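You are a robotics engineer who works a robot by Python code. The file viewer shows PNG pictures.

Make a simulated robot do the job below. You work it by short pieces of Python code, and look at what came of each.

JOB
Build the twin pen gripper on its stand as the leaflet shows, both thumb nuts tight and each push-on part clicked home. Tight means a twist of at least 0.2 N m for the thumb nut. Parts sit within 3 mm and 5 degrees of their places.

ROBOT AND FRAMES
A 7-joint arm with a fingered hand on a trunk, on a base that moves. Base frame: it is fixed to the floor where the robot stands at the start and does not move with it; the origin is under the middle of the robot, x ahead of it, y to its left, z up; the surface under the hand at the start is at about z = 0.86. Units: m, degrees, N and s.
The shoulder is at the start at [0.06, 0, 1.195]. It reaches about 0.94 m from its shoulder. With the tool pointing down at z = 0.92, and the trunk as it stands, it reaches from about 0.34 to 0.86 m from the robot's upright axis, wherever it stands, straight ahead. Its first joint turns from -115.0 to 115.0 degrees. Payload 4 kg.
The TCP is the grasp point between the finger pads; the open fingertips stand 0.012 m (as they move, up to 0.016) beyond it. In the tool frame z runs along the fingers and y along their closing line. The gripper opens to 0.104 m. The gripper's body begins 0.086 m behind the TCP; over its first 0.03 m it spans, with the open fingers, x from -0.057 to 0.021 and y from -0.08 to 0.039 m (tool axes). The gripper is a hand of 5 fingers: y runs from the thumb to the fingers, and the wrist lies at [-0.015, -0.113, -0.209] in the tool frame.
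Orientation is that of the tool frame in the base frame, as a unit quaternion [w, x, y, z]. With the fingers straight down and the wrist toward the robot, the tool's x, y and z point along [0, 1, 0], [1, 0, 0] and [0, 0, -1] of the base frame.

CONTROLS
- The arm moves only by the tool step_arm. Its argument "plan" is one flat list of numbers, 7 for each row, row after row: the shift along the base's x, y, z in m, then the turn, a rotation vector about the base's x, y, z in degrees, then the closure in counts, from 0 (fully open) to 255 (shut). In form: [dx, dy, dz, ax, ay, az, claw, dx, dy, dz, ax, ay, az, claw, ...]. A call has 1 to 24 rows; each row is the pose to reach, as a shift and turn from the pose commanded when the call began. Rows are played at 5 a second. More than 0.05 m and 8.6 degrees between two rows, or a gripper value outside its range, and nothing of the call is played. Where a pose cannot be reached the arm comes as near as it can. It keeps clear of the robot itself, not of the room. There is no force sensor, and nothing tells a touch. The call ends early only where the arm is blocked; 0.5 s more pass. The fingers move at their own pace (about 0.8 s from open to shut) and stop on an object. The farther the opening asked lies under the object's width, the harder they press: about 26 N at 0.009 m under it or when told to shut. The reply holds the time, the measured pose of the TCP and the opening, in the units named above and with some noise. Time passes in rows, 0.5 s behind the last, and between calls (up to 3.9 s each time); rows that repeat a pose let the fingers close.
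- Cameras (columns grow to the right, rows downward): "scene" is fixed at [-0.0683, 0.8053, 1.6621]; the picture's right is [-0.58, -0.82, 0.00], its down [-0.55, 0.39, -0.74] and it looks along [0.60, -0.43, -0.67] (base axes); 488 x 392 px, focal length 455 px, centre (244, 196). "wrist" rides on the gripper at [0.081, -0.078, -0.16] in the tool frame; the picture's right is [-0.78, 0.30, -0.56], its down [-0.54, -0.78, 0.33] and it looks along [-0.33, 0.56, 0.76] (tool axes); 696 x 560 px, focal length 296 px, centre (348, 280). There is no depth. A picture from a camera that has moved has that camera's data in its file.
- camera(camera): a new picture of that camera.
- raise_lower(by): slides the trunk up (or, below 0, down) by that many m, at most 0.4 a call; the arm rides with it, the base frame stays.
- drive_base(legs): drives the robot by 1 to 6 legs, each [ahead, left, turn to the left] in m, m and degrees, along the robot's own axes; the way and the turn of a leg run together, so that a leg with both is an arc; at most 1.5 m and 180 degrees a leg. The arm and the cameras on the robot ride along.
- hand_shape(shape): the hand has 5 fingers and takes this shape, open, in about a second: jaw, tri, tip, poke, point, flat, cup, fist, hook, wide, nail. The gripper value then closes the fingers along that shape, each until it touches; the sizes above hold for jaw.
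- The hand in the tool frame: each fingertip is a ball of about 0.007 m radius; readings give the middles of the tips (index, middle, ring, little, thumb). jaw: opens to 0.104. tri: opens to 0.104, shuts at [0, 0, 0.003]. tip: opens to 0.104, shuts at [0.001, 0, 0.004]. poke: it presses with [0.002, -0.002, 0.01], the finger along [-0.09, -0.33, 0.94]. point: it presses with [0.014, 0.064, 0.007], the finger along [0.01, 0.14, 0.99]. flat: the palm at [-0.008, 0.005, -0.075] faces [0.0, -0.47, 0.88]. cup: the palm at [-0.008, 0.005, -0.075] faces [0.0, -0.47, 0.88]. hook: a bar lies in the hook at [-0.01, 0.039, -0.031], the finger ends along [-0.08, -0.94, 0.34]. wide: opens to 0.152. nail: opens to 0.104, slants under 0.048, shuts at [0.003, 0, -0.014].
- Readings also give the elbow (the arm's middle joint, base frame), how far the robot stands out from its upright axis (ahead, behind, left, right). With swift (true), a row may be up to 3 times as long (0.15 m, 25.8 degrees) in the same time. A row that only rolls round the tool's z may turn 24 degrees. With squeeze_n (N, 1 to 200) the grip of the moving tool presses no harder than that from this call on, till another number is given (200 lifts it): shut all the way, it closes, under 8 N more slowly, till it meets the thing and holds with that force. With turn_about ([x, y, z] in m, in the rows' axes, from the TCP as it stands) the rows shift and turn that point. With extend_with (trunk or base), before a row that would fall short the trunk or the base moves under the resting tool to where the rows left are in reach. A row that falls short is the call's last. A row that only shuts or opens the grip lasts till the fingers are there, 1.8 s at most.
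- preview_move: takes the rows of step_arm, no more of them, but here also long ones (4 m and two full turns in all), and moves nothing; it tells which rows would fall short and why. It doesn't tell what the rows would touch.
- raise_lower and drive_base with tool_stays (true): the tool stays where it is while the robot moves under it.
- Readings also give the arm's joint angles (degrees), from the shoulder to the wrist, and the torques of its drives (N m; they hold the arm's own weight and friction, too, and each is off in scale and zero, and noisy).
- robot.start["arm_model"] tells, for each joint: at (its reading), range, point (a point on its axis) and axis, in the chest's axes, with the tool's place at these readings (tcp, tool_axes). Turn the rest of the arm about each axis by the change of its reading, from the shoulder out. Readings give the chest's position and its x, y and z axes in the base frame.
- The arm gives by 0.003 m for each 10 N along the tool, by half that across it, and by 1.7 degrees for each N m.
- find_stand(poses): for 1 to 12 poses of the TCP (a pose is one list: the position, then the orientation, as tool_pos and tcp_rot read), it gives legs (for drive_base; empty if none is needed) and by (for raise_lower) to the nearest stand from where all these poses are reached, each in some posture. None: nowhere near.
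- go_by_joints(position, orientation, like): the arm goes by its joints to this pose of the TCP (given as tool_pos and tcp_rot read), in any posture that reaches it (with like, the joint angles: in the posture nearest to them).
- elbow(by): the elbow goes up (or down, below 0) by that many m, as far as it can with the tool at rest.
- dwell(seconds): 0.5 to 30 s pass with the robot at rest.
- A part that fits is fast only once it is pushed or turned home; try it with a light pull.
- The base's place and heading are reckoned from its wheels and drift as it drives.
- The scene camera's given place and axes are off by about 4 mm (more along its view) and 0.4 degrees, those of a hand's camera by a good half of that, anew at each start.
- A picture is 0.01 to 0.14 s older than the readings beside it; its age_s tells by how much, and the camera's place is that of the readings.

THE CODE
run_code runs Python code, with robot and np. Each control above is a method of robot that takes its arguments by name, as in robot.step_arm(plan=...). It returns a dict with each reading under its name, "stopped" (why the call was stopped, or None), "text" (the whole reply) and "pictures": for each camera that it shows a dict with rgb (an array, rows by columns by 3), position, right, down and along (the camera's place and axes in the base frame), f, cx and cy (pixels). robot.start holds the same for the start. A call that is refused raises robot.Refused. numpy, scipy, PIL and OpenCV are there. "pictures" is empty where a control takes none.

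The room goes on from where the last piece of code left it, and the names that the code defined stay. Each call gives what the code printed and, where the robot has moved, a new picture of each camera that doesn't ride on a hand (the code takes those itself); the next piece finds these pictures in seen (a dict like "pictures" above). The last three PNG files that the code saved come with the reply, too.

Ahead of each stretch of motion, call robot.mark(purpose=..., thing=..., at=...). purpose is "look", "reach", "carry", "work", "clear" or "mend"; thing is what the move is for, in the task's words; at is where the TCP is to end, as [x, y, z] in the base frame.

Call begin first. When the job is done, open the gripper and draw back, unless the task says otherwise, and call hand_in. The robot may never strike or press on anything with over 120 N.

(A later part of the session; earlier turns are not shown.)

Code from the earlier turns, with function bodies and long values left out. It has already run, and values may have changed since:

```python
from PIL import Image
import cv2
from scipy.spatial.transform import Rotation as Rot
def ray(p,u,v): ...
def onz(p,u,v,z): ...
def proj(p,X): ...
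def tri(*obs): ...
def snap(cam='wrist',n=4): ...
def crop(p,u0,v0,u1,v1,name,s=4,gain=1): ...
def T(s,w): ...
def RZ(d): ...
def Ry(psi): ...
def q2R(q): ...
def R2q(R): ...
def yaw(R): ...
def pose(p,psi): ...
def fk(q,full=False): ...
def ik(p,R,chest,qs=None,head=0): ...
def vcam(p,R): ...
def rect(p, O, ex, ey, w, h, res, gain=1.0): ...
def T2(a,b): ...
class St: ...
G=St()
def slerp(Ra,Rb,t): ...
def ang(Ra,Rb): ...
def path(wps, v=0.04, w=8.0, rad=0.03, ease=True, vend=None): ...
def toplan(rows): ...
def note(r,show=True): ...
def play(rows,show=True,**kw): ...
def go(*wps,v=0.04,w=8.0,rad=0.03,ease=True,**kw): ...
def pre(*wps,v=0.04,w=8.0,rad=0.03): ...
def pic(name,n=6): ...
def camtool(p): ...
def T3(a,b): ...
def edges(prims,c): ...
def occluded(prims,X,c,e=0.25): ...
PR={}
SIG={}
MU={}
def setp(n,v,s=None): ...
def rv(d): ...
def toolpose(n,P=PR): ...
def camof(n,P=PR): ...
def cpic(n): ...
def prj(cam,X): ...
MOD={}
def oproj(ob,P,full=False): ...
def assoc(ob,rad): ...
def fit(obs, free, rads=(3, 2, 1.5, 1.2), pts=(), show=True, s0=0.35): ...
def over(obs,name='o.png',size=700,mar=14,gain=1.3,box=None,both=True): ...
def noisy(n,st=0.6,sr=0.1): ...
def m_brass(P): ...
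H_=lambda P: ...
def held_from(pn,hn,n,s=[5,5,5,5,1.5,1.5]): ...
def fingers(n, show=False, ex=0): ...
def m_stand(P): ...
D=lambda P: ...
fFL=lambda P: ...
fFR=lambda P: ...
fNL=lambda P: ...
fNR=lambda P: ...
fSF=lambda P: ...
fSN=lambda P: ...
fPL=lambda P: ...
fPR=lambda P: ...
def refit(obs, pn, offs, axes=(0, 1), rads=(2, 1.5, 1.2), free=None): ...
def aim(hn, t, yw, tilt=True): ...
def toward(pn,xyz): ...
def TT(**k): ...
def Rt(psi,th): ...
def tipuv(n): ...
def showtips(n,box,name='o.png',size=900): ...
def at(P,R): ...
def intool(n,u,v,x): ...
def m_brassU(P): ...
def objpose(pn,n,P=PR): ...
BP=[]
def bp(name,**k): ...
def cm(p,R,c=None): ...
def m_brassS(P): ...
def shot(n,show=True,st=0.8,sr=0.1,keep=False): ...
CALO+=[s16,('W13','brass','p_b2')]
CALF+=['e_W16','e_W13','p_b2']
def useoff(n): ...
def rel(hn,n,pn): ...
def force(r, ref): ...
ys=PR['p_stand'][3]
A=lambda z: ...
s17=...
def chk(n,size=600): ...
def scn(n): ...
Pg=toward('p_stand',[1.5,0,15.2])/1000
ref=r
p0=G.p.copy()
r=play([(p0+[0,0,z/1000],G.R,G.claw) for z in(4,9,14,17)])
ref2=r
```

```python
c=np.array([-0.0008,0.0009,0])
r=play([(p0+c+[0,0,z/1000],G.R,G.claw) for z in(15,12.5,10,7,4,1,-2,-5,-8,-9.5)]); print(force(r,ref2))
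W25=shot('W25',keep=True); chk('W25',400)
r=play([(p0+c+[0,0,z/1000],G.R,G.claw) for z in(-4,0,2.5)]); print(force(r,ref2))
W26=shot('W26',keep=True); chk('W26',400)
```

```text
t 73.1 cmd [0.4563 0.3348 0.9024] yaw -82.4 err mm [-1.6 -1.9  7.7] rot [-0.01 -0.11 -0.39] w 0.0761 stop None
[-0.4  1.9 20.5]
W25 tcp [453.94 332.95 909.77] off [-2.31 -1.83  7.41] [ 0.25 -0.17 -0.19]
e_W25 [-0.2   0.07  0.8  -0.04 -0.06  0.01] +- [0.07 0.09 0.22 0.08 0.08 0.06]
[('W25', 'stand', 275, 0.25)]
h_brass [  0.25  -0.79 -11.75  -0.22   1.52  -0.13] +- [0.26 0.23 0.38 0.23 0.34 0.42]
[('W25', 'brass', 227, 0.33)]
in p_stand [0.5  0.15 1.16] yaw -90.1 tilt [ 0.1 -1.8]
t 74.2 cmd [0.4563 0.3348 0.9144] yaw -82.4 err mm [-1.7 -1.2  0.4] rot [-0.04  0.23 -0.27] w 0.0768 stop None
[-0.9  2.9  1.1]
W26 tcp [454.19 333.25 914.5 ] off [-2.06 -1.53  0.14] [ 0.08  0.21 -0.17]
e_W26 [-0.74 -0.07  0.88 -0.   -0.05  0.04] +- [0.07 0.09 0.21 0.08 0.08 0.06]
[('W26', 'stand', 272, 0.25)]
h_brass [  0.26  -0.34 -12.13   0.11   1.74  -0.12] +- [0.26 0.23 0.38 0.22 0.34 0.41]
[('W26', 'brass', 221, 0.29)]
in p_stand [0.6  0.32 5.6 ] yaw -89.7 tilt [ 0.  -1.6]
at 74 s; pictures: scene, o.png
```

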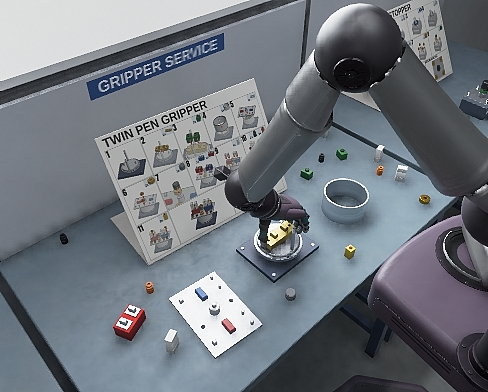

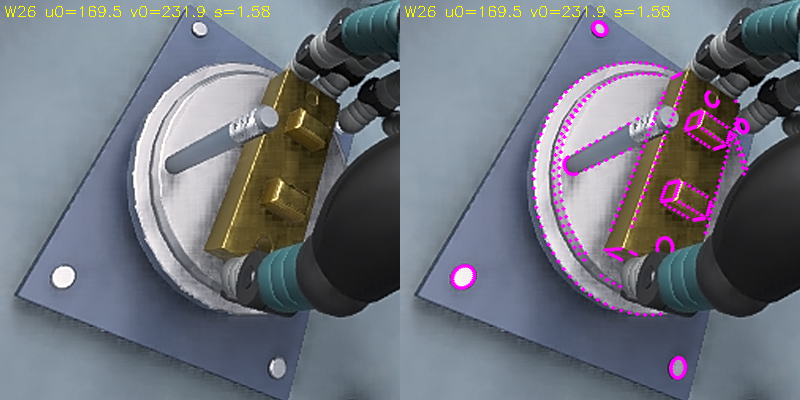

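```python
robot.mark(purpose='clear',thing='brass manifold',at=[0.455,0.333,0.909])
r=play([(p0+c+[0,0,-0.001],G.R,160),(p0+c+[0,0,-0.003],G.R,160),(p0+c+[0,0,-0.003],G.R,30)])
W27=shot('W27')
def tile(items,name='o.png',size=450,gain=1.2,nc=3):
    T_=[]
    for n,X,hmm in items:
        cam=camof(n);X=np.array(X,float);c=prj(cam,X);h=hmm*cam[2]/((X-cam[0])@cam[1][:,2]);s=size/(2*h)
        M=np.array([[s,0,(-(c[0]-h)+0.5)*s-0.5],[0,s,(-(c[1]-h)+0.5)*s-0.5]])
        im=np.clip(cv2.warpAffine(G.pics[n]['rgb'],M,(size,size),flags=cv2.INTER_CUBIC)*float(gain),0,255).astype(np.uint8)
        cv2.putText(im,'%s u0=%.1f v0=%.1f s=%.2f'%(n,c[0]-h,c[1]-h,s),(4,16),0,0.5,(255,255,0),1);T_.append(im)
    nc=min(nc,len(T_))
    while len(T_)%nc: T_.append(T_[0]*0)
    Image.fromarray(np.vstack([np.hstack(T_[i:i+nc]) for i in range(0,len(T_),nc)])).save(name)
g1=onz(cpic('W0'),583/2,594/2,0.872)*1000; g2=onz(cpic('W0'),711/2,664/2,0.872)*1000; print(g1,g2)
tile([('W0',g1,28),('S0',g1,28),('W27',g1,28),('W0',g2,28),('S0',g2,28),('W27',g2,28)])
```

```text
t 75.5 cmd [0.4563 0.3348 0.9089] yaw -82.4 err mm [-0.7 -3.5  1.5] rot [-0.04  0.23 -0.27] w 0.0922 stop None
W27 tcp [455.48 333.6  910.09] off [-0.77 -1.19  1.22] [ 0.17  0.16 -0.15]
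[614.8715 102.5912 872.    ] [622.2023 -36.6352 872.    ]
at 76 s; pictures: scene, o.png
```

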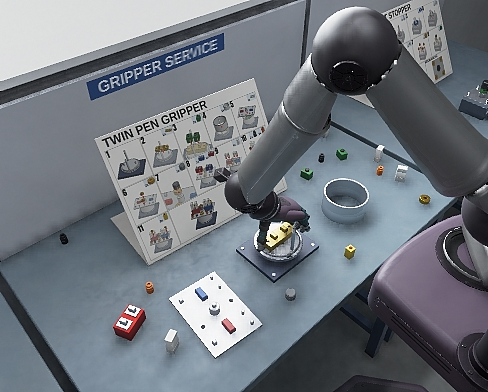

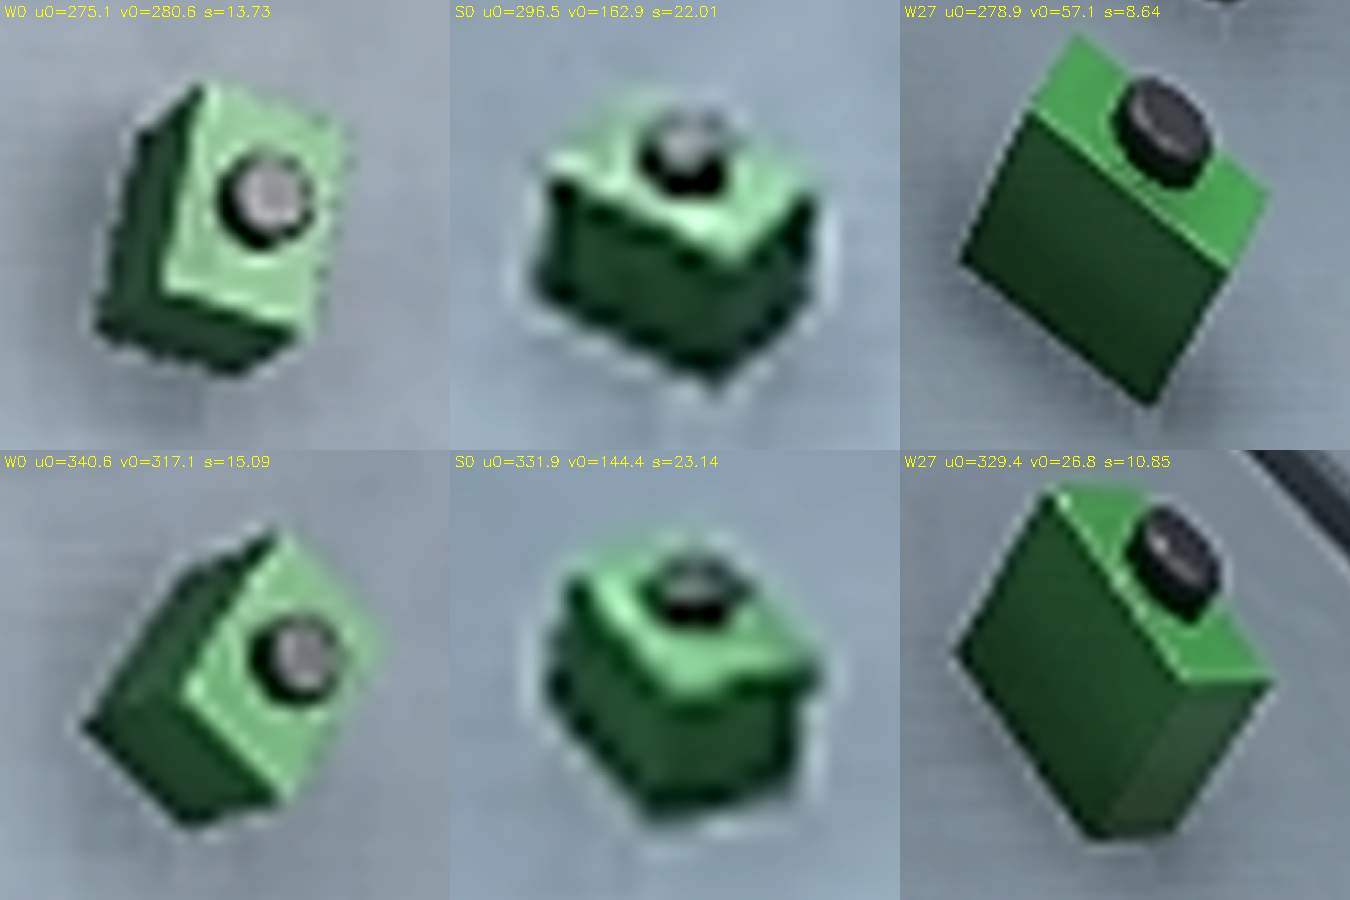

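```python
def box_init(n,uvs,z):
    X=np.array([onz(cpic(n),u,v,z/1000)*1000 for u,v in uvs]); d=X[1]-X[0]+X[2]-X[3]; e=X[3]-X[0]+X[2]-X[1]
    print(X.mean(0).round(1),np.linalg.norm(d)/2,np.linalg.norm(e)/2,np.degrees(np.arctan2(d[1],d[0]))); return [*X.mean(0)[:2],np.degrees(np.arctan2(d[1],d[0]))]
def tp_(u0,v0,s,ox,oy,L): return [(u0+(u-ox)/s,v0+(v-oy)/s) for u,v in L]
setp('p_g1',box_init('W0',tp_(275.1,280.6,13.73,0,0,[(163,288),(205,82),(352,125),(305,333)]),883),[8,8,8])
setp('p_g2',box_init('W0',tp_(340.6,317.1,15.09,0,450,[(183,695),(280,530),(385,640),(285,805)]),883),[8,8,8])
setp('d_green',[26,17,22,5,3.5],[2,2,3,1,1])
def m_green(P):
    L,W,H,r,h=P['d_green']; return [('box',0,0,0,H,L,W),('cyl',0,0,H,H+h,r,dict(n=.7))]
MOD['green']=m_green
fit([('W27','stand','p_stand',s17[3])],['e_W27'],rads=(3,2,1.5,1.2))
og=[(n,'green',p) for p in('p_g1','p_g2') for n in('W0','W27','W6')]
fit(og,['p_g1','p_g2','d_green'],rads=(4,3,2,1.5,1.2))
def overs(obs,name='o.png',size=400,gain=1.2,nc=3,mar=6):
    T_=[]
    for o in obs:
        over([o],name,size,mar,gain,both=False); T_.append(np.array(Image.open(name)))
    nc=min(nc,len(T_))
    while len(T_)%nc: T_.append(T_[0]*0)
    Image.fromarray(np.vstack([np.hstack(T_[i:i+nc]) for i in range(0,len(T_),nc)])).save(name)
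overs(og,size=350)
```

```text
[613.7 102.7 883. ] 28.058880297907713 19.292436062036405 13.211079106624773
[621.6 -38.1 883. ] 27.34752745550697 19.238520513845398 -13.314836926442865
e_W27 [-1.45 -0.45  0.6  -0.05 -0.02  0.03] +- [0.07 0.09 0.23 0.08 0.08 0.06]
[('W27', 'stand', 274, 0.28)]
p_g1 [614.47 102.26  13.89] +- [0.11 0.19 0.68]
p_g2 [623.05 -39.07 -13.42] +- [0.12 0.26 1.14]
d_green [27.79 19.7  21.62  5.77  4.5 ] +- [0.15 0.29 0.13 0.11 0.17]
[('W0', 'green', 146, 0.23), ('W27', 'green', 123, 0.13), ('W6', 'green', 125, 0.15), ('W0', 'green', 145, 0.28), ('W27', 'green', 140, 0.13), ('W6', 'green', 143, 0.2)]
at 76 s; pictures: o.png
```

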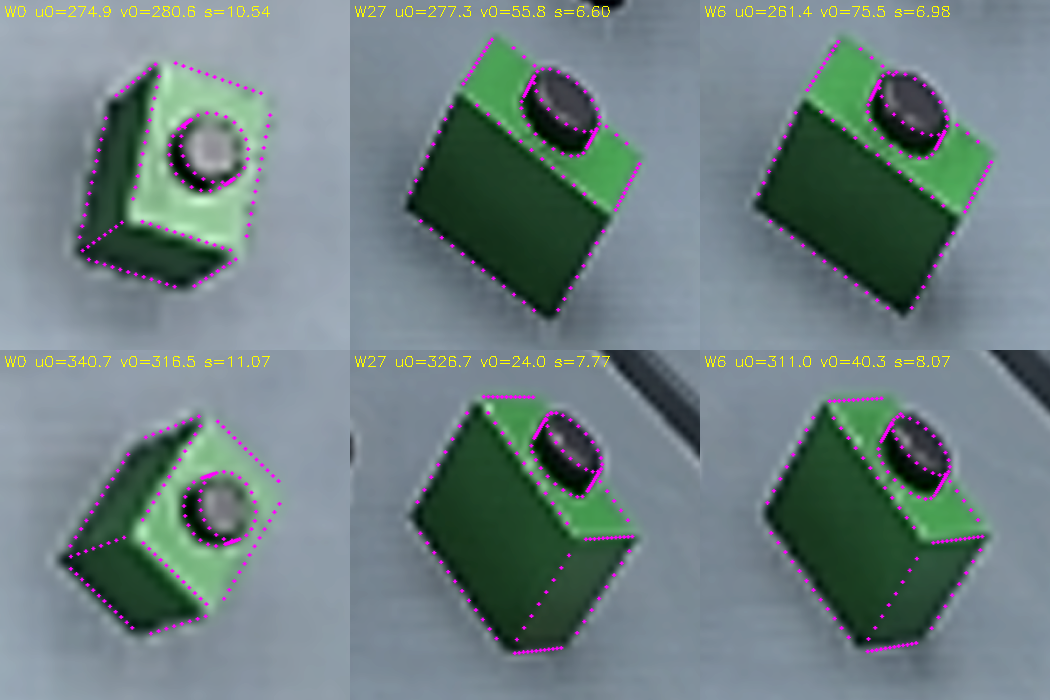

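```python
def CL(w): return int(round(255*(1-w/104.)))
G.off=np.array([-1.3,-1.0,0.5])/1000; G.offR=rv([0,0.15,-0.2])
yg=PR['p_g1'][2]+90
Pg=toward('p_g1',[-2.5,0,14+3.7])/1000; print(Pg,yg)
robot.mark(purpose='reach',thing='green valve',at=list(map(float,Pg)))
wps=[([G.p[0],G.p[1],1.0],None,30),([0.52,0.22,1.01],10,100),([0.60,0.10,0.97],yg-8,CL(44)),cm(Pg+[0,0,0.03],yg,CL(44))]
pre(*wps,v=0.045,w=8.4)
r=go(*wps,v=0.045,w=8.4); print(r['joint angles'],r['fingertips'])
W28=shot('W28'); setp('p_t',PR['p_g1'],[5,5,5]); o=('W28','green','p_t'); refit([o],'p_t',np.arange(-3,3.1,1)); over([o],box=(335,335,70),size=560)
```

```text
[0.612  0.1017 0.8786] 103.88838702109678
13 would fall short: row 13 (row 13: joint 6, 7 at its end (1 is at the shoulder); short by 0.008 m and 44.0 degrees; another posture of the arm reaches the last pose; with extend_with the robot looks for a place from which the rows are in reach)
fingertips at the last pose, as now bent (base frame): [[0.594, 0.15, 0.905], [0.61, 0.155, 0.905], [0.627, 0.158, 0.908], [0.642, 0.159, 0.925], [0.626, 0.048, 0.906]]
t 78.9 cmd [0.5164 0.2265 1.0094] yaw 4.8 err mm [ 0.1 -1.6  2.6] rot [-0.16 -0.01 -0.32] w 0.0654 stop None
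t 82.2 cmd [0.6133 0.1027 0.9081] yaw 104.1 err mm [-0.8 -3.9 -0.2] rot [ 0.26 -0.05 -0.19] w 0.0444 stop None
[27.3, 66.3, 13.0, 63.5, -160.9, -73.3, 46.9] [[0.0065, 0.0296, 0.0045], [-0.0112, 0.029, 0.0045], [-0.0266, 0.0305, 0.0014], [-0.0422, 0.0314, -0.012], [-0.0002, -0.0306, 0.0024]]
W28 tcp [612.   100.45 908.68] off [-1.34 -2.21  0.57] [-0.02  0.03 -0.24]
p_t [614.23 101.7   14.36] +- [0.07 0.07 0.58]
[('W28', 'green', 142, 0.11)]
at 82 s; pictures: scene, o.png
```

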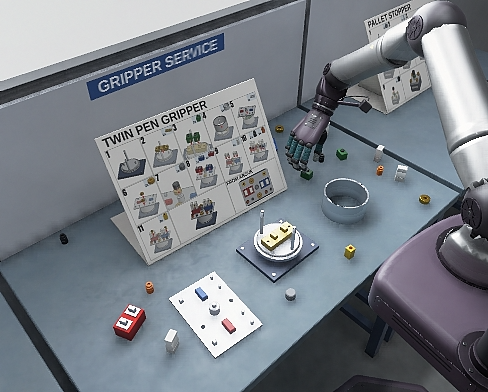

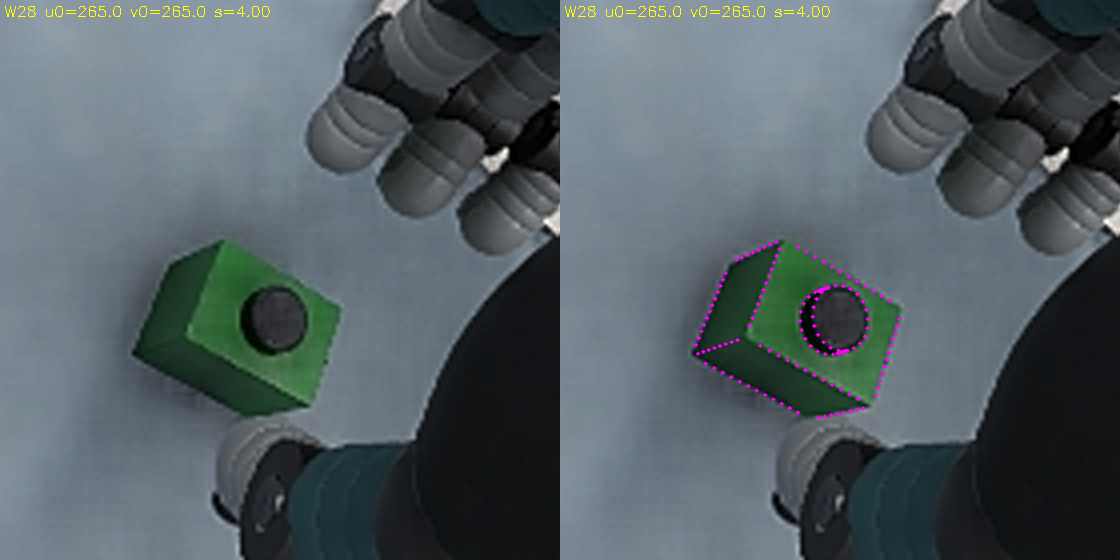

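```python
def toplan(rows):
    pl=[];prev=np.zeros(3)
    for p,R,c in rows:
        v=np.degrees(Rot.from_matrix(R@G.R.T).as_rotvec());n=np.linalg.norm(v)
        if n>1e-6:
            alt=v/n*(n-360)
            if np.linalg.norm(alt-prev)<np.linalg.norm(v-prev): v=alt
        prev=v; pl+=list(p-G.p)+list(v)+[int(round(c))]
    return [float(x) for x in pl]
def okrows(rows):
    rr=rows if len(rows)<=24 else rows[::-1][::2][::-1]
    tx=robot.preview_move(plan=toplan(rr))['text']
    if not tx.startswith('every row'): print(len(rows),tx); return False
    return True
def go(*wps,v=0.04,w=8.0,rad=0.03,ease=True,check=True,**kw):
    rows=path(wps,v,w,rad,ease)
    if check and not okrows(rows): raise RuntimeError('not in reach; nothing moved')
    return play(rows,**kw)
Pg=toward('p_t',[-2.5,0,14+3.7])/1000
r=go(cm(Pg,PR['p_t'][2]+90),v=0.02)
r=play([(G.p,G.R,255)]); print(r['fingertips'],r['joint angles'])
W29=shot('W29')
def hfit(n,mn,hn,init=None,offs=np.arange(-3,3.1,1),opt=None,sz=1.0,st=2.0,show=True):
    fingers(n)
    if init is not None: setp(hn,init,[5,5,sz,8,st,st])
    o=(n,mn,hn,opt or {}); refit([o],hn,offs); return o
o=hfit('W29','green','h_g',[0,-2.5,-17.7,90,0,0]); over([o],box=(350,335,50),size=560)
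```

```text
t 83.8 cmd [0.6129 0.1041 0.8784] yaw 104.6 err mm [-1.6 -4.2 -0.9] rot [-0.06  0.21 -0.21] w 0.0444 stop None
t 85.7 cmd [0.6129 0.1041 0.8784] yaw 104.6 err mm [-1.3 -3.9 -0.2] rot [-0.06  0.21 -0.21] w 0.0146 stop None
[[0.0059, 0.0147, 0.0043], [-0.011, 0.0133, 0.0038], [-0.0272, 0.0093, 0.0012], [-0.0429, 0.011, -0.0123], [0.0013, -0.0142, 0.0025]] [23.0, 69.4, 5.6, 61.7, -154.7, -73.2, 42.7]
W29 tcp [611.5  100.64 877.95] off [-1.4  -3.48 -0.48] [-0.34  0.15 -0.14]
h_g [ -0.87  -1.64 -17.94  85.19  -0.37   2.32] +- [0.42 0.34 0.72 0.81 0.52 0.65]
[('W29', 'green', 108, 0.15)]
at 86 s; pictures: scene, o.png
```

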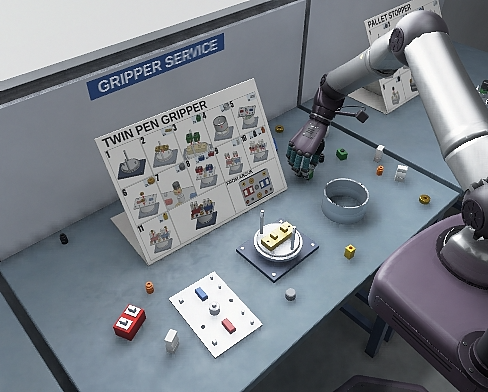

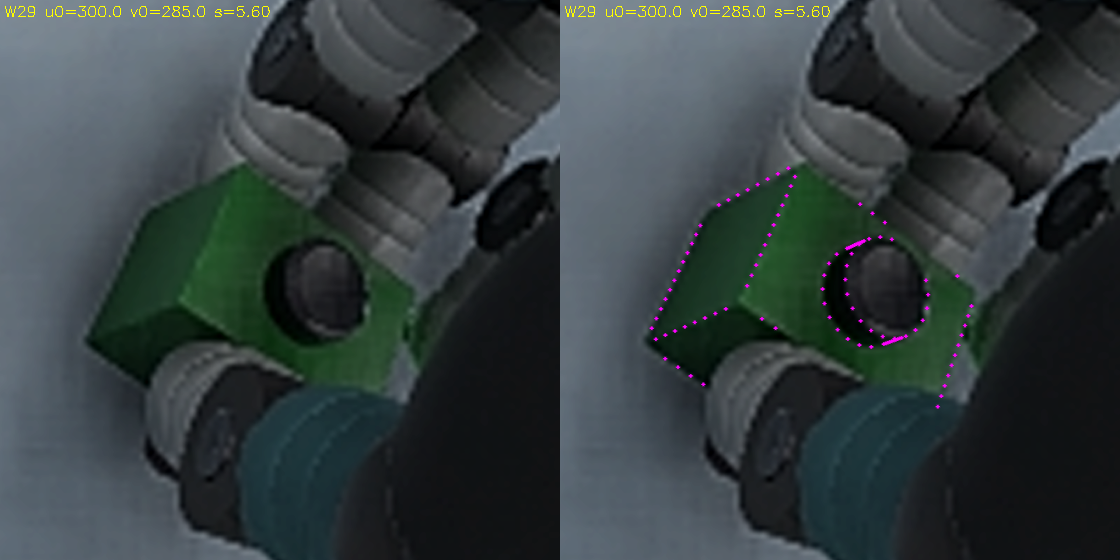

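```python
setp('p_bs',[*toward('p_stand',[0,0,0.7]),ys+90],[1,1,0.7,1])
def boss(s,z): return toward('p_bs',[s*PR['d_brass'][4],0,PR['d_brass'][2]+z])
G.off=np.array([-1.5,-2,0.3])/1000
p,R=aim('h_g',boss(1,13),ys+180); print(p,yaw(R))
robot.mark(purpose='carry',thing='green valve',at=[float(p[0]),float(p[1]),0.932])
r=go(([0.608,0.10,0.95],),([0.47,0.31,1.01],R),cm([p[0],p[1]-0.002,0.995],R),cm(p,R),v=0.035); print(r['joint angles'],r['fingertips'])
W30=shot('W30'); crop(W30,170,180,490,500,'w1.png',3.5,1.1)
```

```text
[0.449  0.3481 0.9454] 102.07524169924831
t 89.8 cmd [0.4505 0.3501 0.9451] yaw 102.3 err mm [-0.7 -1.9  0.6] rot [ 0.16  0.06 -0.2 ] w 0.0132 stop None
[-0.5, 40.8, 5.0, 111.5, -127.9, -47.9, 39.3] [[0.0069, 0.0152, 0.0043], [-0.0103, 0.0145, 0.0042], [-0.0272, 0.0093, 0.0012], [-0.0429, 0.011, -0.0123], [0.0013, -0.0142, 0.0025]]
W30 tcp [449.71 350.58 945.18] off [-0.82  0.47  0.1 ] [-0.1   0.08 -0.12]
at 90 s; pictures: scene, w1.png
```

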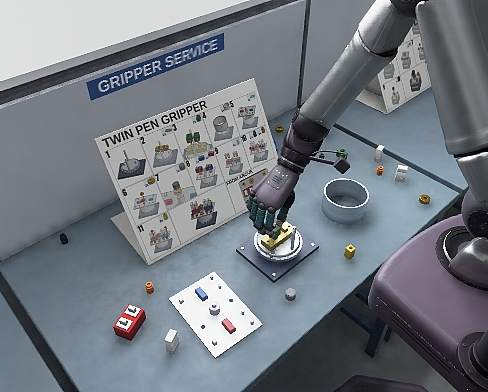

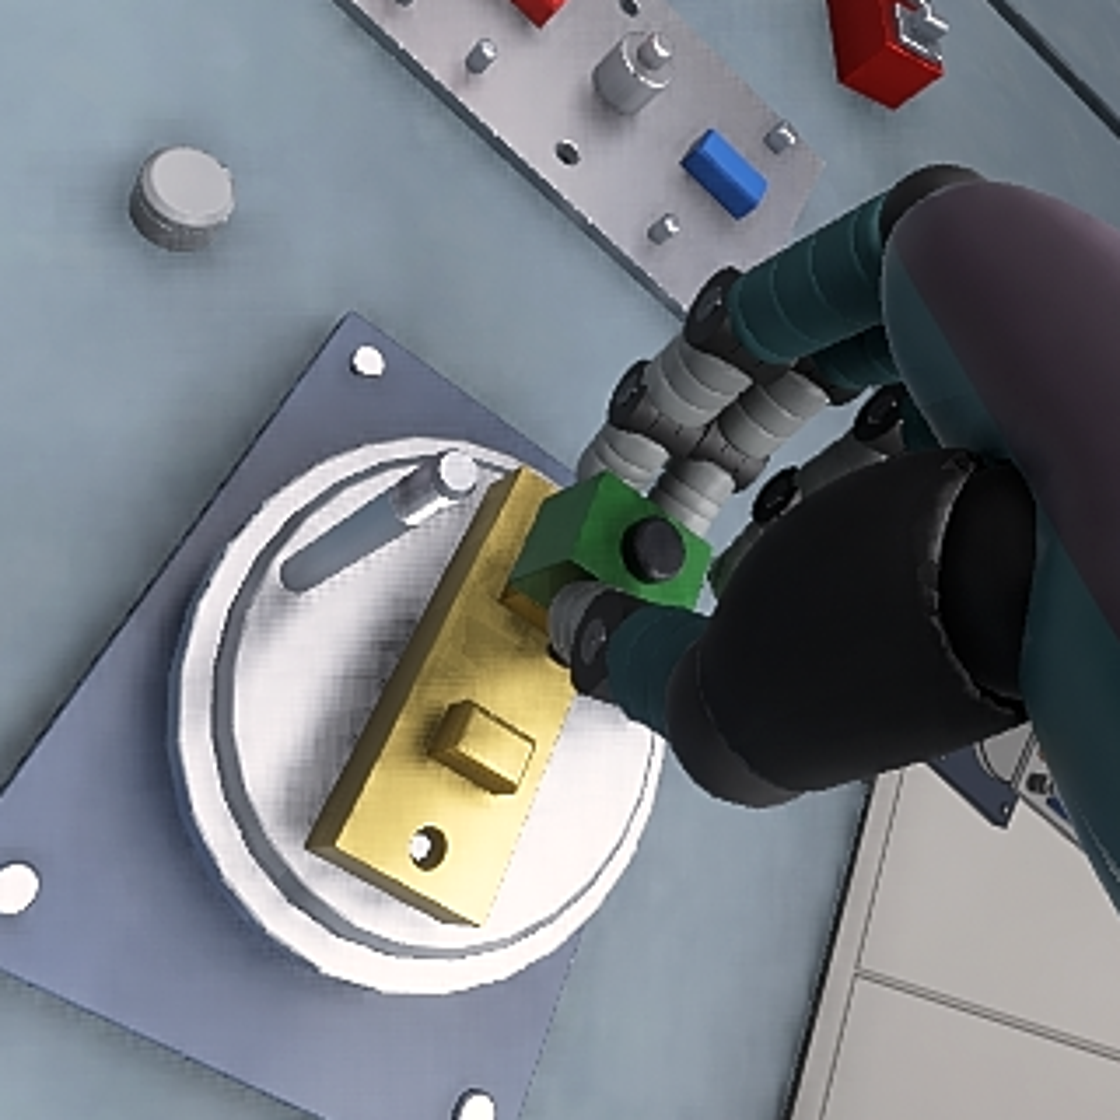

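```python
BODY=np.array([(420,240),(436,226),(455,229),(520,268),(628,358),(696,348),(696,560),(548,560),(538,494),(465,410),(460,385),(400,420),(372,402),(364,370),(374,338),(405,318),(440,308),(422,275)],np.int32)
def hull(n,mn,pn,ex=2):
    cam=camof(n);t,R=objpose(pn,n);out=[]
    for pr in MOD[mn](PR):
        if pr[0]=='box': X=np.array([(pr[1]+a*pr[5]/2,pr[2]+b*pr[6]/2,z) for a in(1,-1) for b in(1,-1) for z in pr[3:5]])
        elif pr[0]=='cyl': X=np.array([(pr[1]+pr[5]*np.cos(a),pr[2]+pr[5]*np.sin(a),z) for a in np.arange(16)*np.pi/8 for z in pr[3:5]])
        else: continue
        X=X@R.T+t
        if ((X-cam[0])@cam[1][:,2]).min()<10: continue
        H_=cv2.convexHull(prj(cam,X).astype(np.float32))[:,0];c=H_.mean(0);H_=H_+(H_-c)/np.linalg.norm(H_-c,axis=1)[:,None]*ex; out.append([tuple(h) for h in H_])
    return out
def fingers(n,ex=0):
    p=G.pics[n];t,R=toolpose(n);cam=camof(n);F=np.array(p['r']['fingertips'])*1000;m=np.zeros(p['rgb'].shape[:2],np.uint8)
    def cap(a,b,r0,r1):
        for s in np.linspace(0,1,14):
            X=t+R@(np.array(a)+(np.array(b)-a)*s);u=prj(cam,X);d=(X-cam[0])@cam[1][:,2]
            cv2.circle(m,(int(u[0]),int(u[1])),int((r0+(r1-r0)*s+ex)*cam[2]/d),1,-1)
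    y=F[4][1]; ip=[0.5,y*0.68-14,-18]; mc=[0,y*0.25-29,-47]
    cap(F[4],ip,7.5,9.5);cap(ip,mc,9.5,10.5);cap(mc,[0,-36,-72],12,17)
    for i in(0,1,2):
        if F[i][2]>-25: cap(F[i]+[0,3,-4],[F[i][0],F[i][1]*0.4+25,-18],5.5,8); cap([F[i][0],F[i][1]*0.4+25,-18],[F[i][0],F[i][1]*0.15+38,-38],8,9); cap([F[i][0],F[i][1]*0.15+38,-38],[F[i][0],25,-70],9,10)
        elif i==1: cap([-9,30,-35],[-9,3,-29],9,8.5)
    cv2.fillPoly(m,[BODY],1); p['mask']=m>0
fingers('W30'); fingers('W27')
oh=hfit('W30','green','h_g')
s30=('W30','stand','p_stand',{'not':hull('W30','green','h_g')+hull('W30','brass','p_bs',4)}); b30=('W30','brass','p_bs',{'not':hull('W30','green','h_g',4)+[[(280,335),(298,303),(315,315),(290,340)]]})
s27=('W27','stand','p_stand',{'not':hull('W27','brass','p_bs',4)}); b27=('W27','brass','p_bs',{'not':[[(300,305),(335,288),(350,312),(310,330)]]})
SIG['p_bs'][:]=[3,3,3,2]; PR['p_bs'][3]=ys+90
fit([s30],['e_W30'],rads=(4,3,2,1.5)); fit([b30,b27],['p_bs'],rads=(3,2,1.5))
CALO+=[s30,b30,s27,b27];CALF+=['e_W30','e_W27','p_bs']
sd=fit(CALO,CALF,rads=(1.5,1.2),pts=BP,show=False)
for n in ['he','tab','p_stand','d_stand','p_bs','e_W30','e_W27']: print(n,PR[n].round(2),'+-',sd[n].round(2))
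rel('p_bs',None,'p_stand'); oh=hfit('W30','green','h_g'); rel('h_g','W30','p_bs')
over([s30,b30,oh],gain=1.05)
```

```text
h_g [ -0.77  -1.14 -18.02  86.37   1.28   2.37] +- [0.46 0.33 0.66 0.63 0.5  0.68]
[('W30', 'green', 118, 0.18)]
e_W30 [-0.06  0.84  0.32  0.05 -0.07  0.06] +- [0.07 0.08 0.17 0.07 0.06 0.05]
[('W30', 'stand', 330, 0.17)]
p_bs [452.31 331.96 898.26  97.73] +- [0.04 0.04 0.08 0.1 ]
[('W30', 'brass', 228, 0.16), ('W27', 'brass', 270, 0.43)]
he [ 3.41 -0.58  2.07 -0.26  0.22 -0.07] +- [0.45 0.48 1.19 0.06 0.06 0.11]
tab [859.69] +- [1.36]
p_stand [452.84 332.19 897.29   7.26] +- [0.39 0.38 1.32 0.11]
d_stand [51.08 64.1  25.3  70.7   3.73 38.79 42.38 15.92  0.03 11.28  2.67 47.65 55.49  6.12 34.08  3.78] +- [0.1  0.12 0.16 0.24 0.03 0.09 0.1  0.09 0.11 0.28 0.06 0.08 0.1  0.12 0.11 0.03]
p_bs [452.62 331.76 897.78  97.64] +- [0.39 0.39 1.32 0.16]
e_W30 [ 0.12  0.13  0.18  0.01 -0.04  0.04] +- [0.62 0.63 0.35 0.08 0.07 0.06]
e_W27 [-0.99 -0.38  0.51 -0.05  0.    0.02] +- [0.42 0.42 0.39 0.08 0.08 0.06]
in p_stand [-0.27 -0.4   0.49] yaw 90.4 tilt [0. 0.]
h_g [ -0.47  -1.3  -18.18  86.3    1.23   2.39] +- [0.46 0.33 0.66 0.63 0.5  0.68]
[('W30', 'green', 118, 0.18)]
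in p_bs [19.54 -0.95 29.39] yaw 90.9 tilt [1.4 0.1]
at 90 s; pictures: o.png
```

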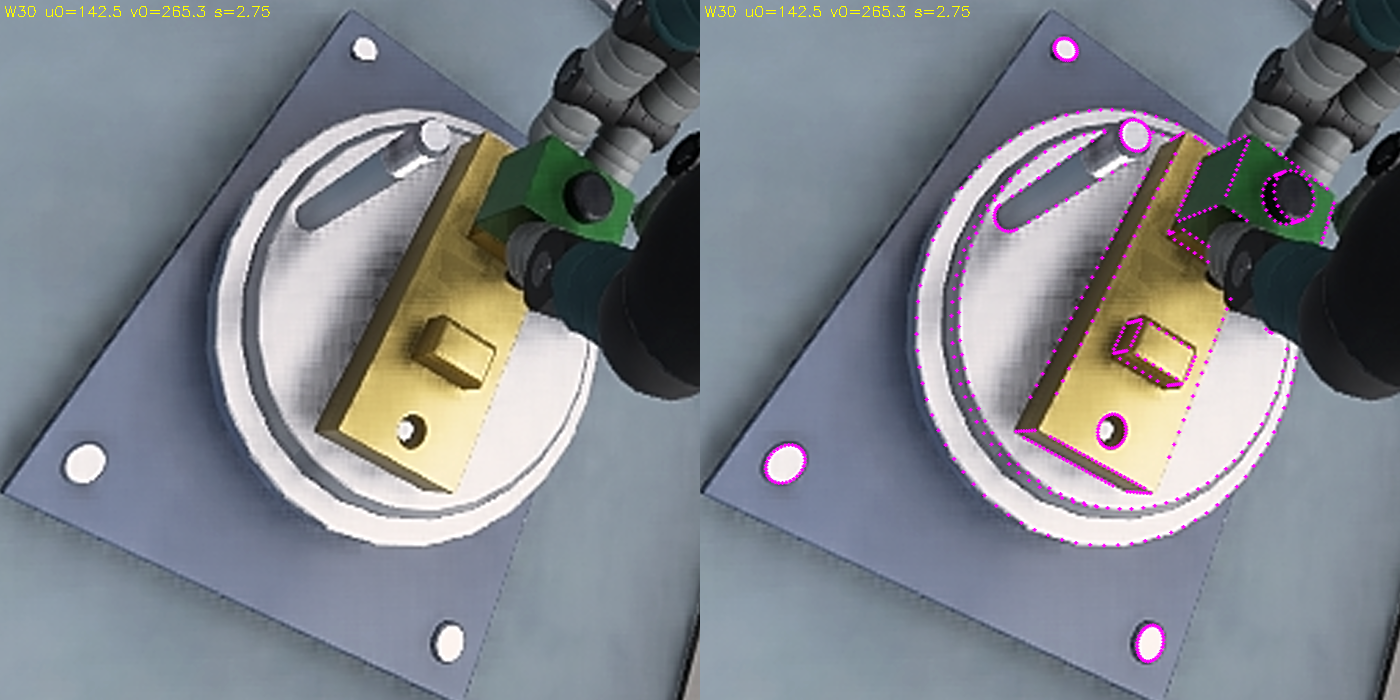

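```python
BIAS=np.array([-0.0005,0.0012,0])
def shot(n,show=True,st=0.8,sr=0.1,keep=False):
    p=pic(n); noisy(n,st,sr); t,R=camtool(p); G.tp=t;G.tR=R; fingers(n)
    if not keep: G.off=(t+G.mp+BIAS)/2-G.p;G.offR=slerp(R,G.mR,0.4)@G.R.T
    if show: print(n,'tcp',(t*1000).round(2),'off',((t-G.p)*1000).round(2),np.degrees(Rot.from_matrix(R@G.R.T).as_rotvec()).round(2))
    return p
def locG(n,extra=[]):
    hh=hull(n,'green','h_g',4)+extra
    s=(n,'stand','p_stand',{'not':hh+hull(n,'brass','p_bs',4)}); b=(n,'brass','p_bs',{'not':hh})
    fit([s,b],['e_'+n],rads=(3,2,1.5,1.2),show=False); MU['h_g']=PR['h_g'].copy(); o=hfit(n,'green','h_g',offs=np.arange(-2,2.1,1)); rel('h_g',n,'p_bs'); return [s,b,o]
useoff('W30'); yb=PR['p_bs'][3]
r=go(cm(*aim('h_g',boss(1,11),yb+90)),v=0.003,ease=False); ref=r
shot('W31',keep=True); o=locG('W31'); over(o,box=(330,350,60),size=520)
```

```text
off [-0.7   0.6   0.28] [-0.1   0.04 -0.08]
t 90.7 cmd [0.4496 0.3464 0.9429] yaw 101.5 err mm [-0.9 -1.6  0.9] rot [-0.1   0.23 -0.18] w 0.0131 stop None
W31 tcp [448.75 345.03 944.71] off [-0.84 -1.38  1.8 ] [-0.25  0.21 -0.16]
h_g [ -0.53  -1.43 -18.58  85.86   0.99   1.48] +- [0.39 0.31 0.62 0.6  0.48 0.57]
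[('W31', 'green', 117, 0.17)]
in p_bs [14.91  0.01 26.98] yaw 89.5 tilt [-0.  -0.8]
at 91 s; pictures: scene, o.png
```

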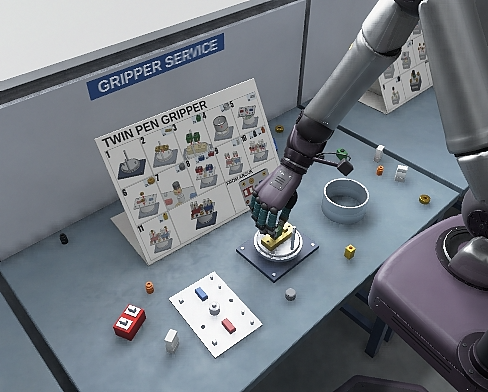

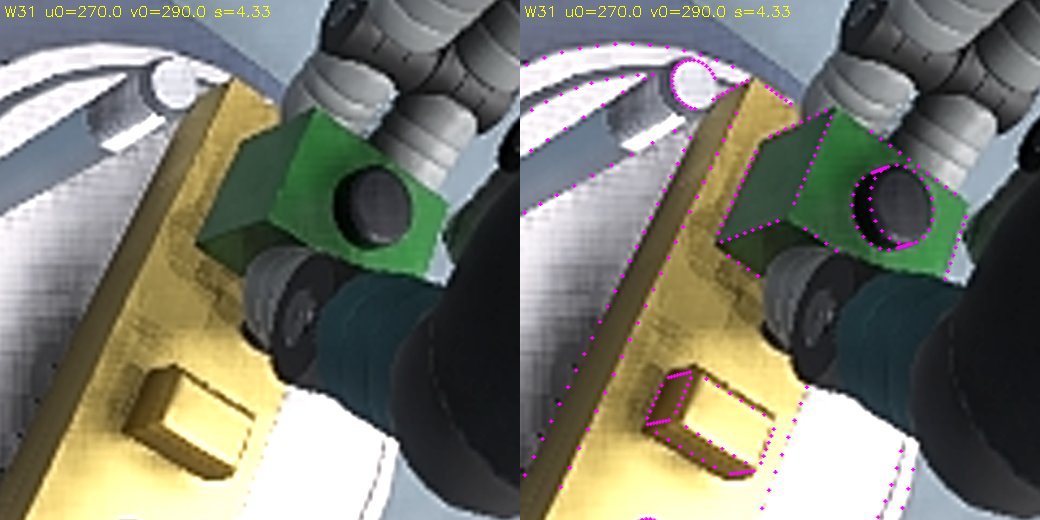

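```python
p0=G.p+RZ(yb)@np.array([0.0007,0,0])
r=play([(p0+[0,0,-z/1000],G.R,255) for z in(0.7,2,3.5,5,6.5)]); print(force(r,ref))
shot('W32',keep=True); o=locG('W32'); over(o,box=(330,350,60),size=450)
```

```text
t 92.0 cmd [0.4495 0.3471 0.9364] yaw 101.5 err mm [-1.1 -2.1  0.5] rot [-0.1   0.23 -0.29] w 0.0133 stop None
[-0.4  1.3  6.4]
W32 tcp [448.28 345.54 938.14] off [-1.22 -1.57  1.73] [-0.17  0.13 -0.17]
h_g [ -0.17  -2.21 -18.49  85.77  -0.99   0.43] +- [0.4  0.33 0.66 0.63 0.52 0.62]
[('W32', 'green', 113, 0.16)]
in p_bs [16.42 -0.26 21.78] yaw 89.3 tilt [-2.  -2.1]
at 92 s; pictures: scene, o.png
```

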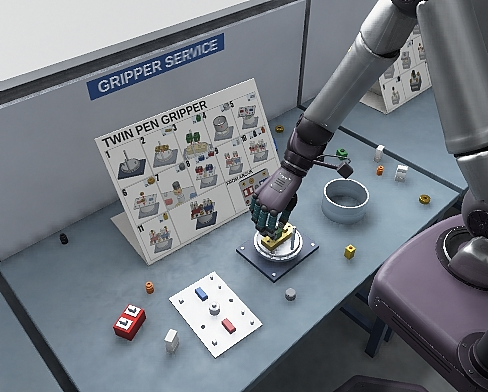

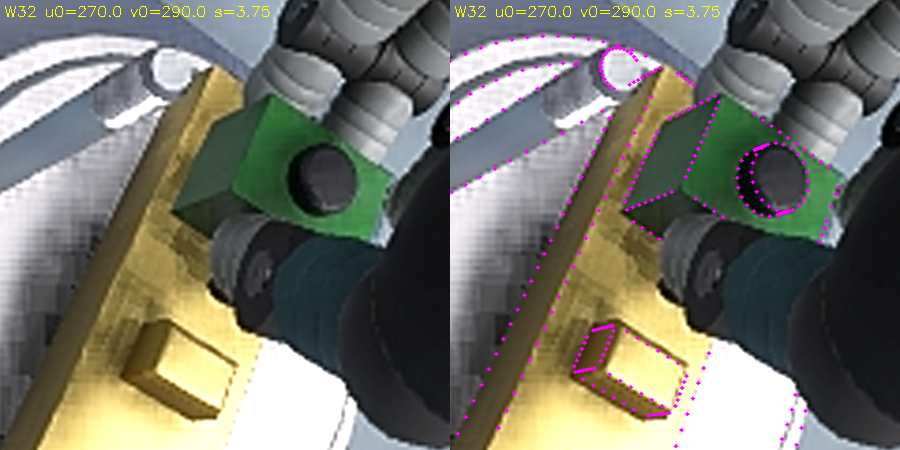

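```python
robot.mark(purpose='work',thing='green valve',at=[0.448,0.346,0.932])
p0=G.p.copy()
r=play([(p0+[0,0,-z/1000],G.R,255) for z in(2,4,6,8,10)]); print(force(r,ref),r['fingertips'])
shot('W33',keep=True); SIG['h_g'][2]=2; o=locG('W33'); over(o,box=(330,350,60),size=450)
```

```text
t 93.3 cmd [0.4495 0.3471 0.9264] yaw 101.5 err mm [-0.8 -0.7  6.5] rot [ 0.14  0.14 -0.29] w 0.0136 stop None
[-0.6  0.6 13.1] [[0.0061, 0.0136, 0.0028], [-0.0108, 0.0127, 0.004], [-0.0272, 0.0093, 0.0012], [-0.0429, 0.011, -0.0123], [0.0018, -0.015, 0.003]]
W33 tcp [447.62 347.67 932.24] off [-1.88  0.56  5.83] [-0.11  0.13 -0.19]
h_g [ -0.36  -1.72 -17.94  85.72   0.64   0.87] +- [0.49 0.4  0.87 0.62 0.57 0.6 ]
[('W33', 'green', 108, 0.17)]
in p_bs [16.64 -0.35 16.03] yaw 89.3 tilt [-0.4 -1.6]
at 93 s; pictures: scene, o.png
```

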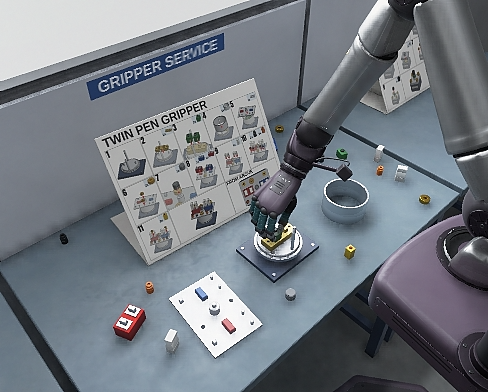

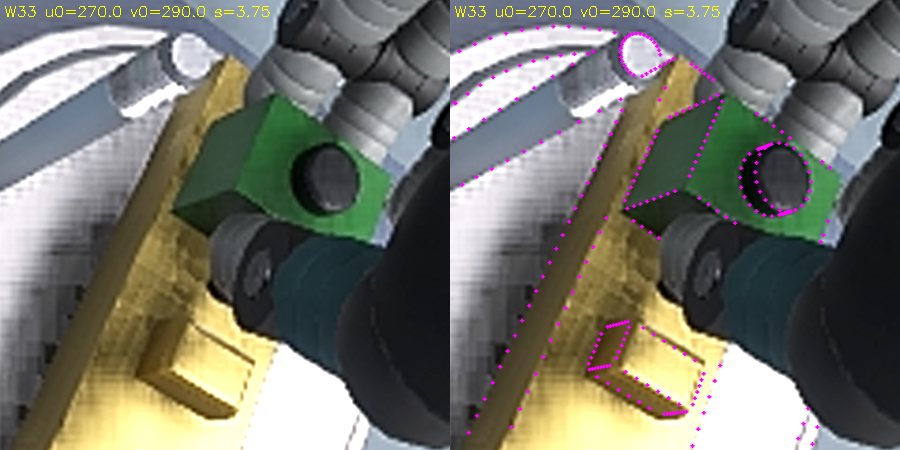

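```python
p0=G.p.copy()
r=play([(p0+[0,0,z/1000],G.R,255) for z in(4,6.5,8.5)]); print(force(r,ref),r['fingertips'])
shot('W34',keep=True); n='W34'
hh=hull(n,'green','h_g',4); s=(n,'stand','p_stand',{'not':hh+hull(n,'brass','p_bs',6)}); fit([s],['e_'+n],rads=(3,2,1.5,1.2),show=False)
o=hfit(n,'green','h_g',offs=np.arange(-2,2.1,1)); rel('h_g',n,'p_bs')
setp('p_t',[*PR['p_bs'],0,0],[0.6,0.6,4,1,4,4]); b=(n,'brass','p_t',{'not':hh}); refit([b],'p_t',np.arange(0,3.1,0.5),axes=(2,)); rel('p_t',n,'p_bs'); rel('h_g',n,'p_t'); over([b,o],box=(315,370,85),size=520)
```

```text
t 94.3 cmd [0.4495 0.3471 0.9349] yaw 101.5 err mm [-1.2 -2.4  0.5] rot [-0.08  0.12 -0.29] w 0.0132 stop None
[ 0.7  1.7 -2.2] [[0.0061, 0.0136, 0.0028], [-0.0108, 0.0127, 0.004], [-0.0272, 0.0093, 0.0012], [-0.0429, 0.011, -0.0123], [0.0018, -0.015, 0.003]]
W34 tcp [449.37 347.77 933.95] off [-0.12  0.66 -0.96] [-0.18  0.19 -0.19]
h_g [ -0.37  -1.7  -18.51  85.53   0.09  -0.46] +- [0.45 0.38 0.78 0.57 0.53 0.59]
[('W34', 'green', 112, 0.15)]
in p_bs [15.97 -0.08 18.87] yaw 89.1 tilt [-0.8 -2.8]
p_t [452.64 332.15 899.85  97.66   2.7   -1.24] +- [0.19 0.13 0.44 0.16 0.26 0.52]
[('W34', 'brass', 203, 0.13)]
in p_bs [ 0.38 -0.07  2.06] yaw 0.1 tilt [-1.6 -2.5]
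in p_t [16.3  -0.47 16.1 ] yaw 89.1 tilt [ 0.7 -0.3]
at 94 s; pictures: scene, o.png
```

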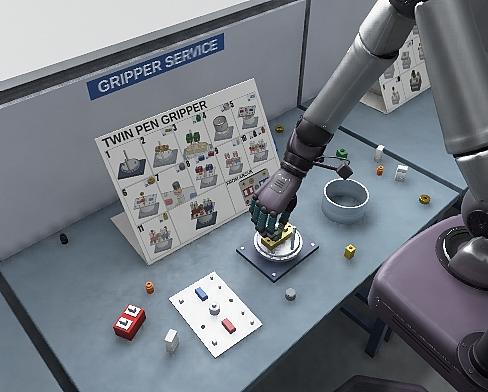

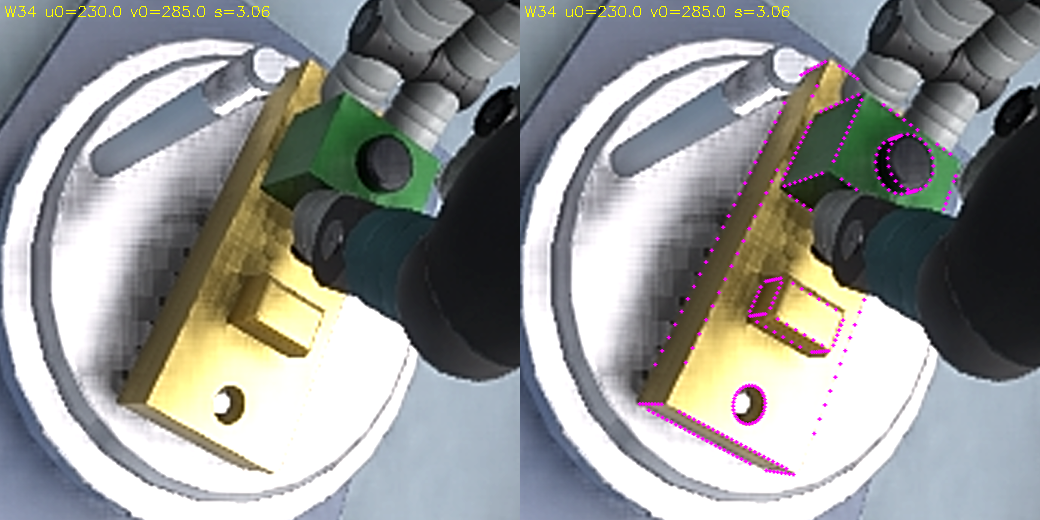

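```python
p0=G.p.copy()
r=play([(p0+[0,0,z/1000],G.R,255) for z in(-3,-7,-10.5,-6,-3.5)]+[(p0+[0,0,-0.0035],G.R,CL(26))])
robot.mark(purpose='reach',thing='green valve',at=[0.623,-0.039,0.878])
G.off=np.array([-1.3,-1.0,0.5])/1000; G.offR=rv([0,0.15,-0.2])
Rg=Rt(PR['p_g2'][2],-12); PIN=np.array([0,0,0.0035])
Pg=at(toward('p_g2',[0,0,14])/1000,Rg)
r=go(([G.p[0],G.p[1],1.0],),([0.53,0.14,1.0],40,CL(40)),cm(Pg+[-0.005,0.005,0.055],Rg,CL(52)),cm(Pg+[0,0,0.035],Rg),v=0.045,w=8.4)
r=robot.hand_shape(shape='tip'); G.claw=0; note(r); print(r['joint angles'],r['fingertips'])
shot('W35'); setp('p_t',PR['p_g2'],[5,5,5]); o=('W35','green','p_t'); refit([o],'p_t',np.arange(-3,3.1,1)); over([o],box=(335,335,70),size=450)
scn('S4'); crop(G.pics['S4'],245,200,315,270,'s1.png',8)
```

```text
t 96.2 cmd [0.4495 0.3471 0.9314] yaw 101.5 err mm [-0.7 -0.9  0.1] rot [-0.08  0.12 -0.29] w 0.0272 stop None
t 100.4 cmd [ 0.6242 -0.0388  0.9116] yaw -13.2 err mm [-0.7 -4.2  0.7] rot [-0.    0.02 -0.27] w 0.0512 stop None
t 101.3 cmd [ 0.6242 -0.0388  0.9116] yaw -13.2 err mm [-0.6 -4.1  0.7] rot [-0.    0.02 -0.27] w 0.0932 stop None
[25.1, 54.7, -12.5, 91.2, -87.5, -29.3, 84.7] [[0.0006, 0.0579, 0.0024], [-0.0089, -0.003, -0.0425], [-0.026, -0.0069, -0.0521], [-0.038, -0.009, -0.0571], [-0.0008, -0.0586, 0.0019]]
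W35 tcp [622.14 -41.58 912.35] off [-2.04 -2.8   0.74] [ 0.08  0.17 -0.21]
p_t [622.54 -39.13 -14.93] +- [0.07 0.07 0.52]
[('W35', 'green', 146, 0.13)]
at 101 s; pictures: scene, o.png, s1.png
```

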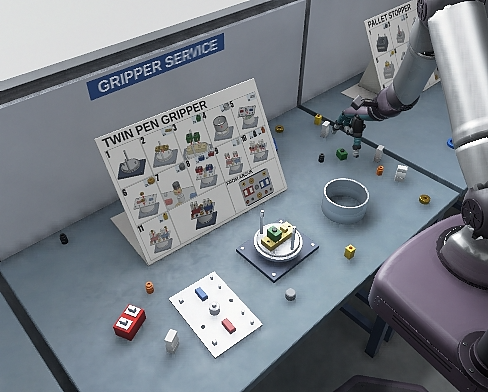

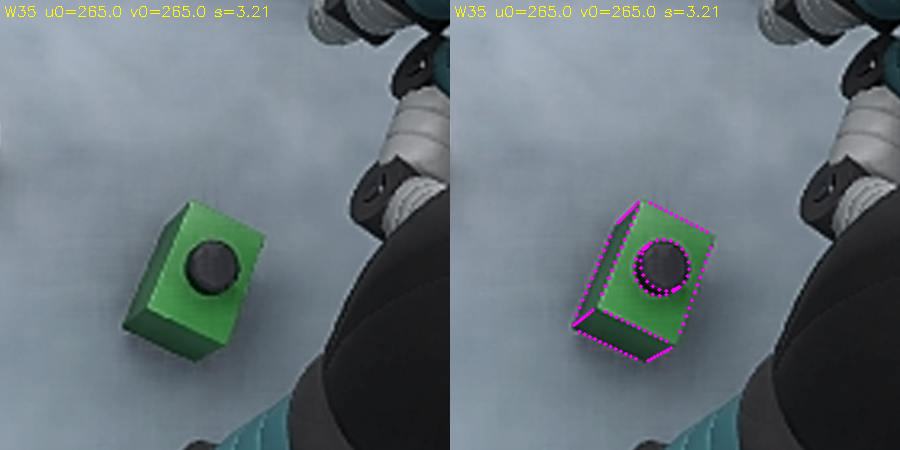

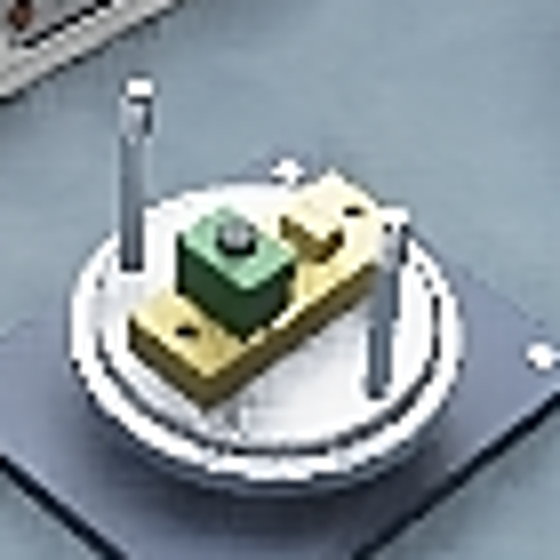

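```python
Rg=Rt(PR['p_t'][2],-12); Pg=at(toward('p_t',[0,0,14])/1000,Rg)
r=go(cm(Pg,Rg,CL(52)),v=0.02); r=play([(G.p,G.R,255)]); print(r['fingertips'])
shot('W36'); held_from('p_t','h_g','W36',[5,5,1,6,3,3]); o=hfit('W36','green','h_g'); over([o],box=(350,335,50),size=450)
```

```text
t 103.4 cmd [ 0.6239 -0.037   0.8764] yaw -14.7 err mm [-0.9 -1.2  1.2] rot [ 0.09  0.11 -0.17] w 0.051 stop None
t 105.0 cmd [ 0.6239 -0.037   0.8764] yaw -14.7 err mm [-0.8 -1.   1.1] rot [ 0.09  0.11 -0.17] w 0.0218 stop None
[[0.0005, 0.0183, 0.0042], [-0.0088, -0.004, -0.0511], [-0.0247, -0.0066, -0.059], [-0.0366, -0.0087, -0.0653], [0.0002, -0.0176, 0.0039]]
W36 tcp [622.88 -38.1  877.17] off [-1.03 -1.13  0.77] [ 0.22  0.28 -0.07]
h_g [ -0.    -4.73 -16.86  -0.11 -12.13  -0.22]
h_g [  0.47  -4.16 -16.37   0.97 -11.52   0.65] +- [0.51 0.36 0.72 0.44 0.39 0.76]
[('W36', 'green', 116, 0.14)]
at 105 s; pictures: scene, o.png
```

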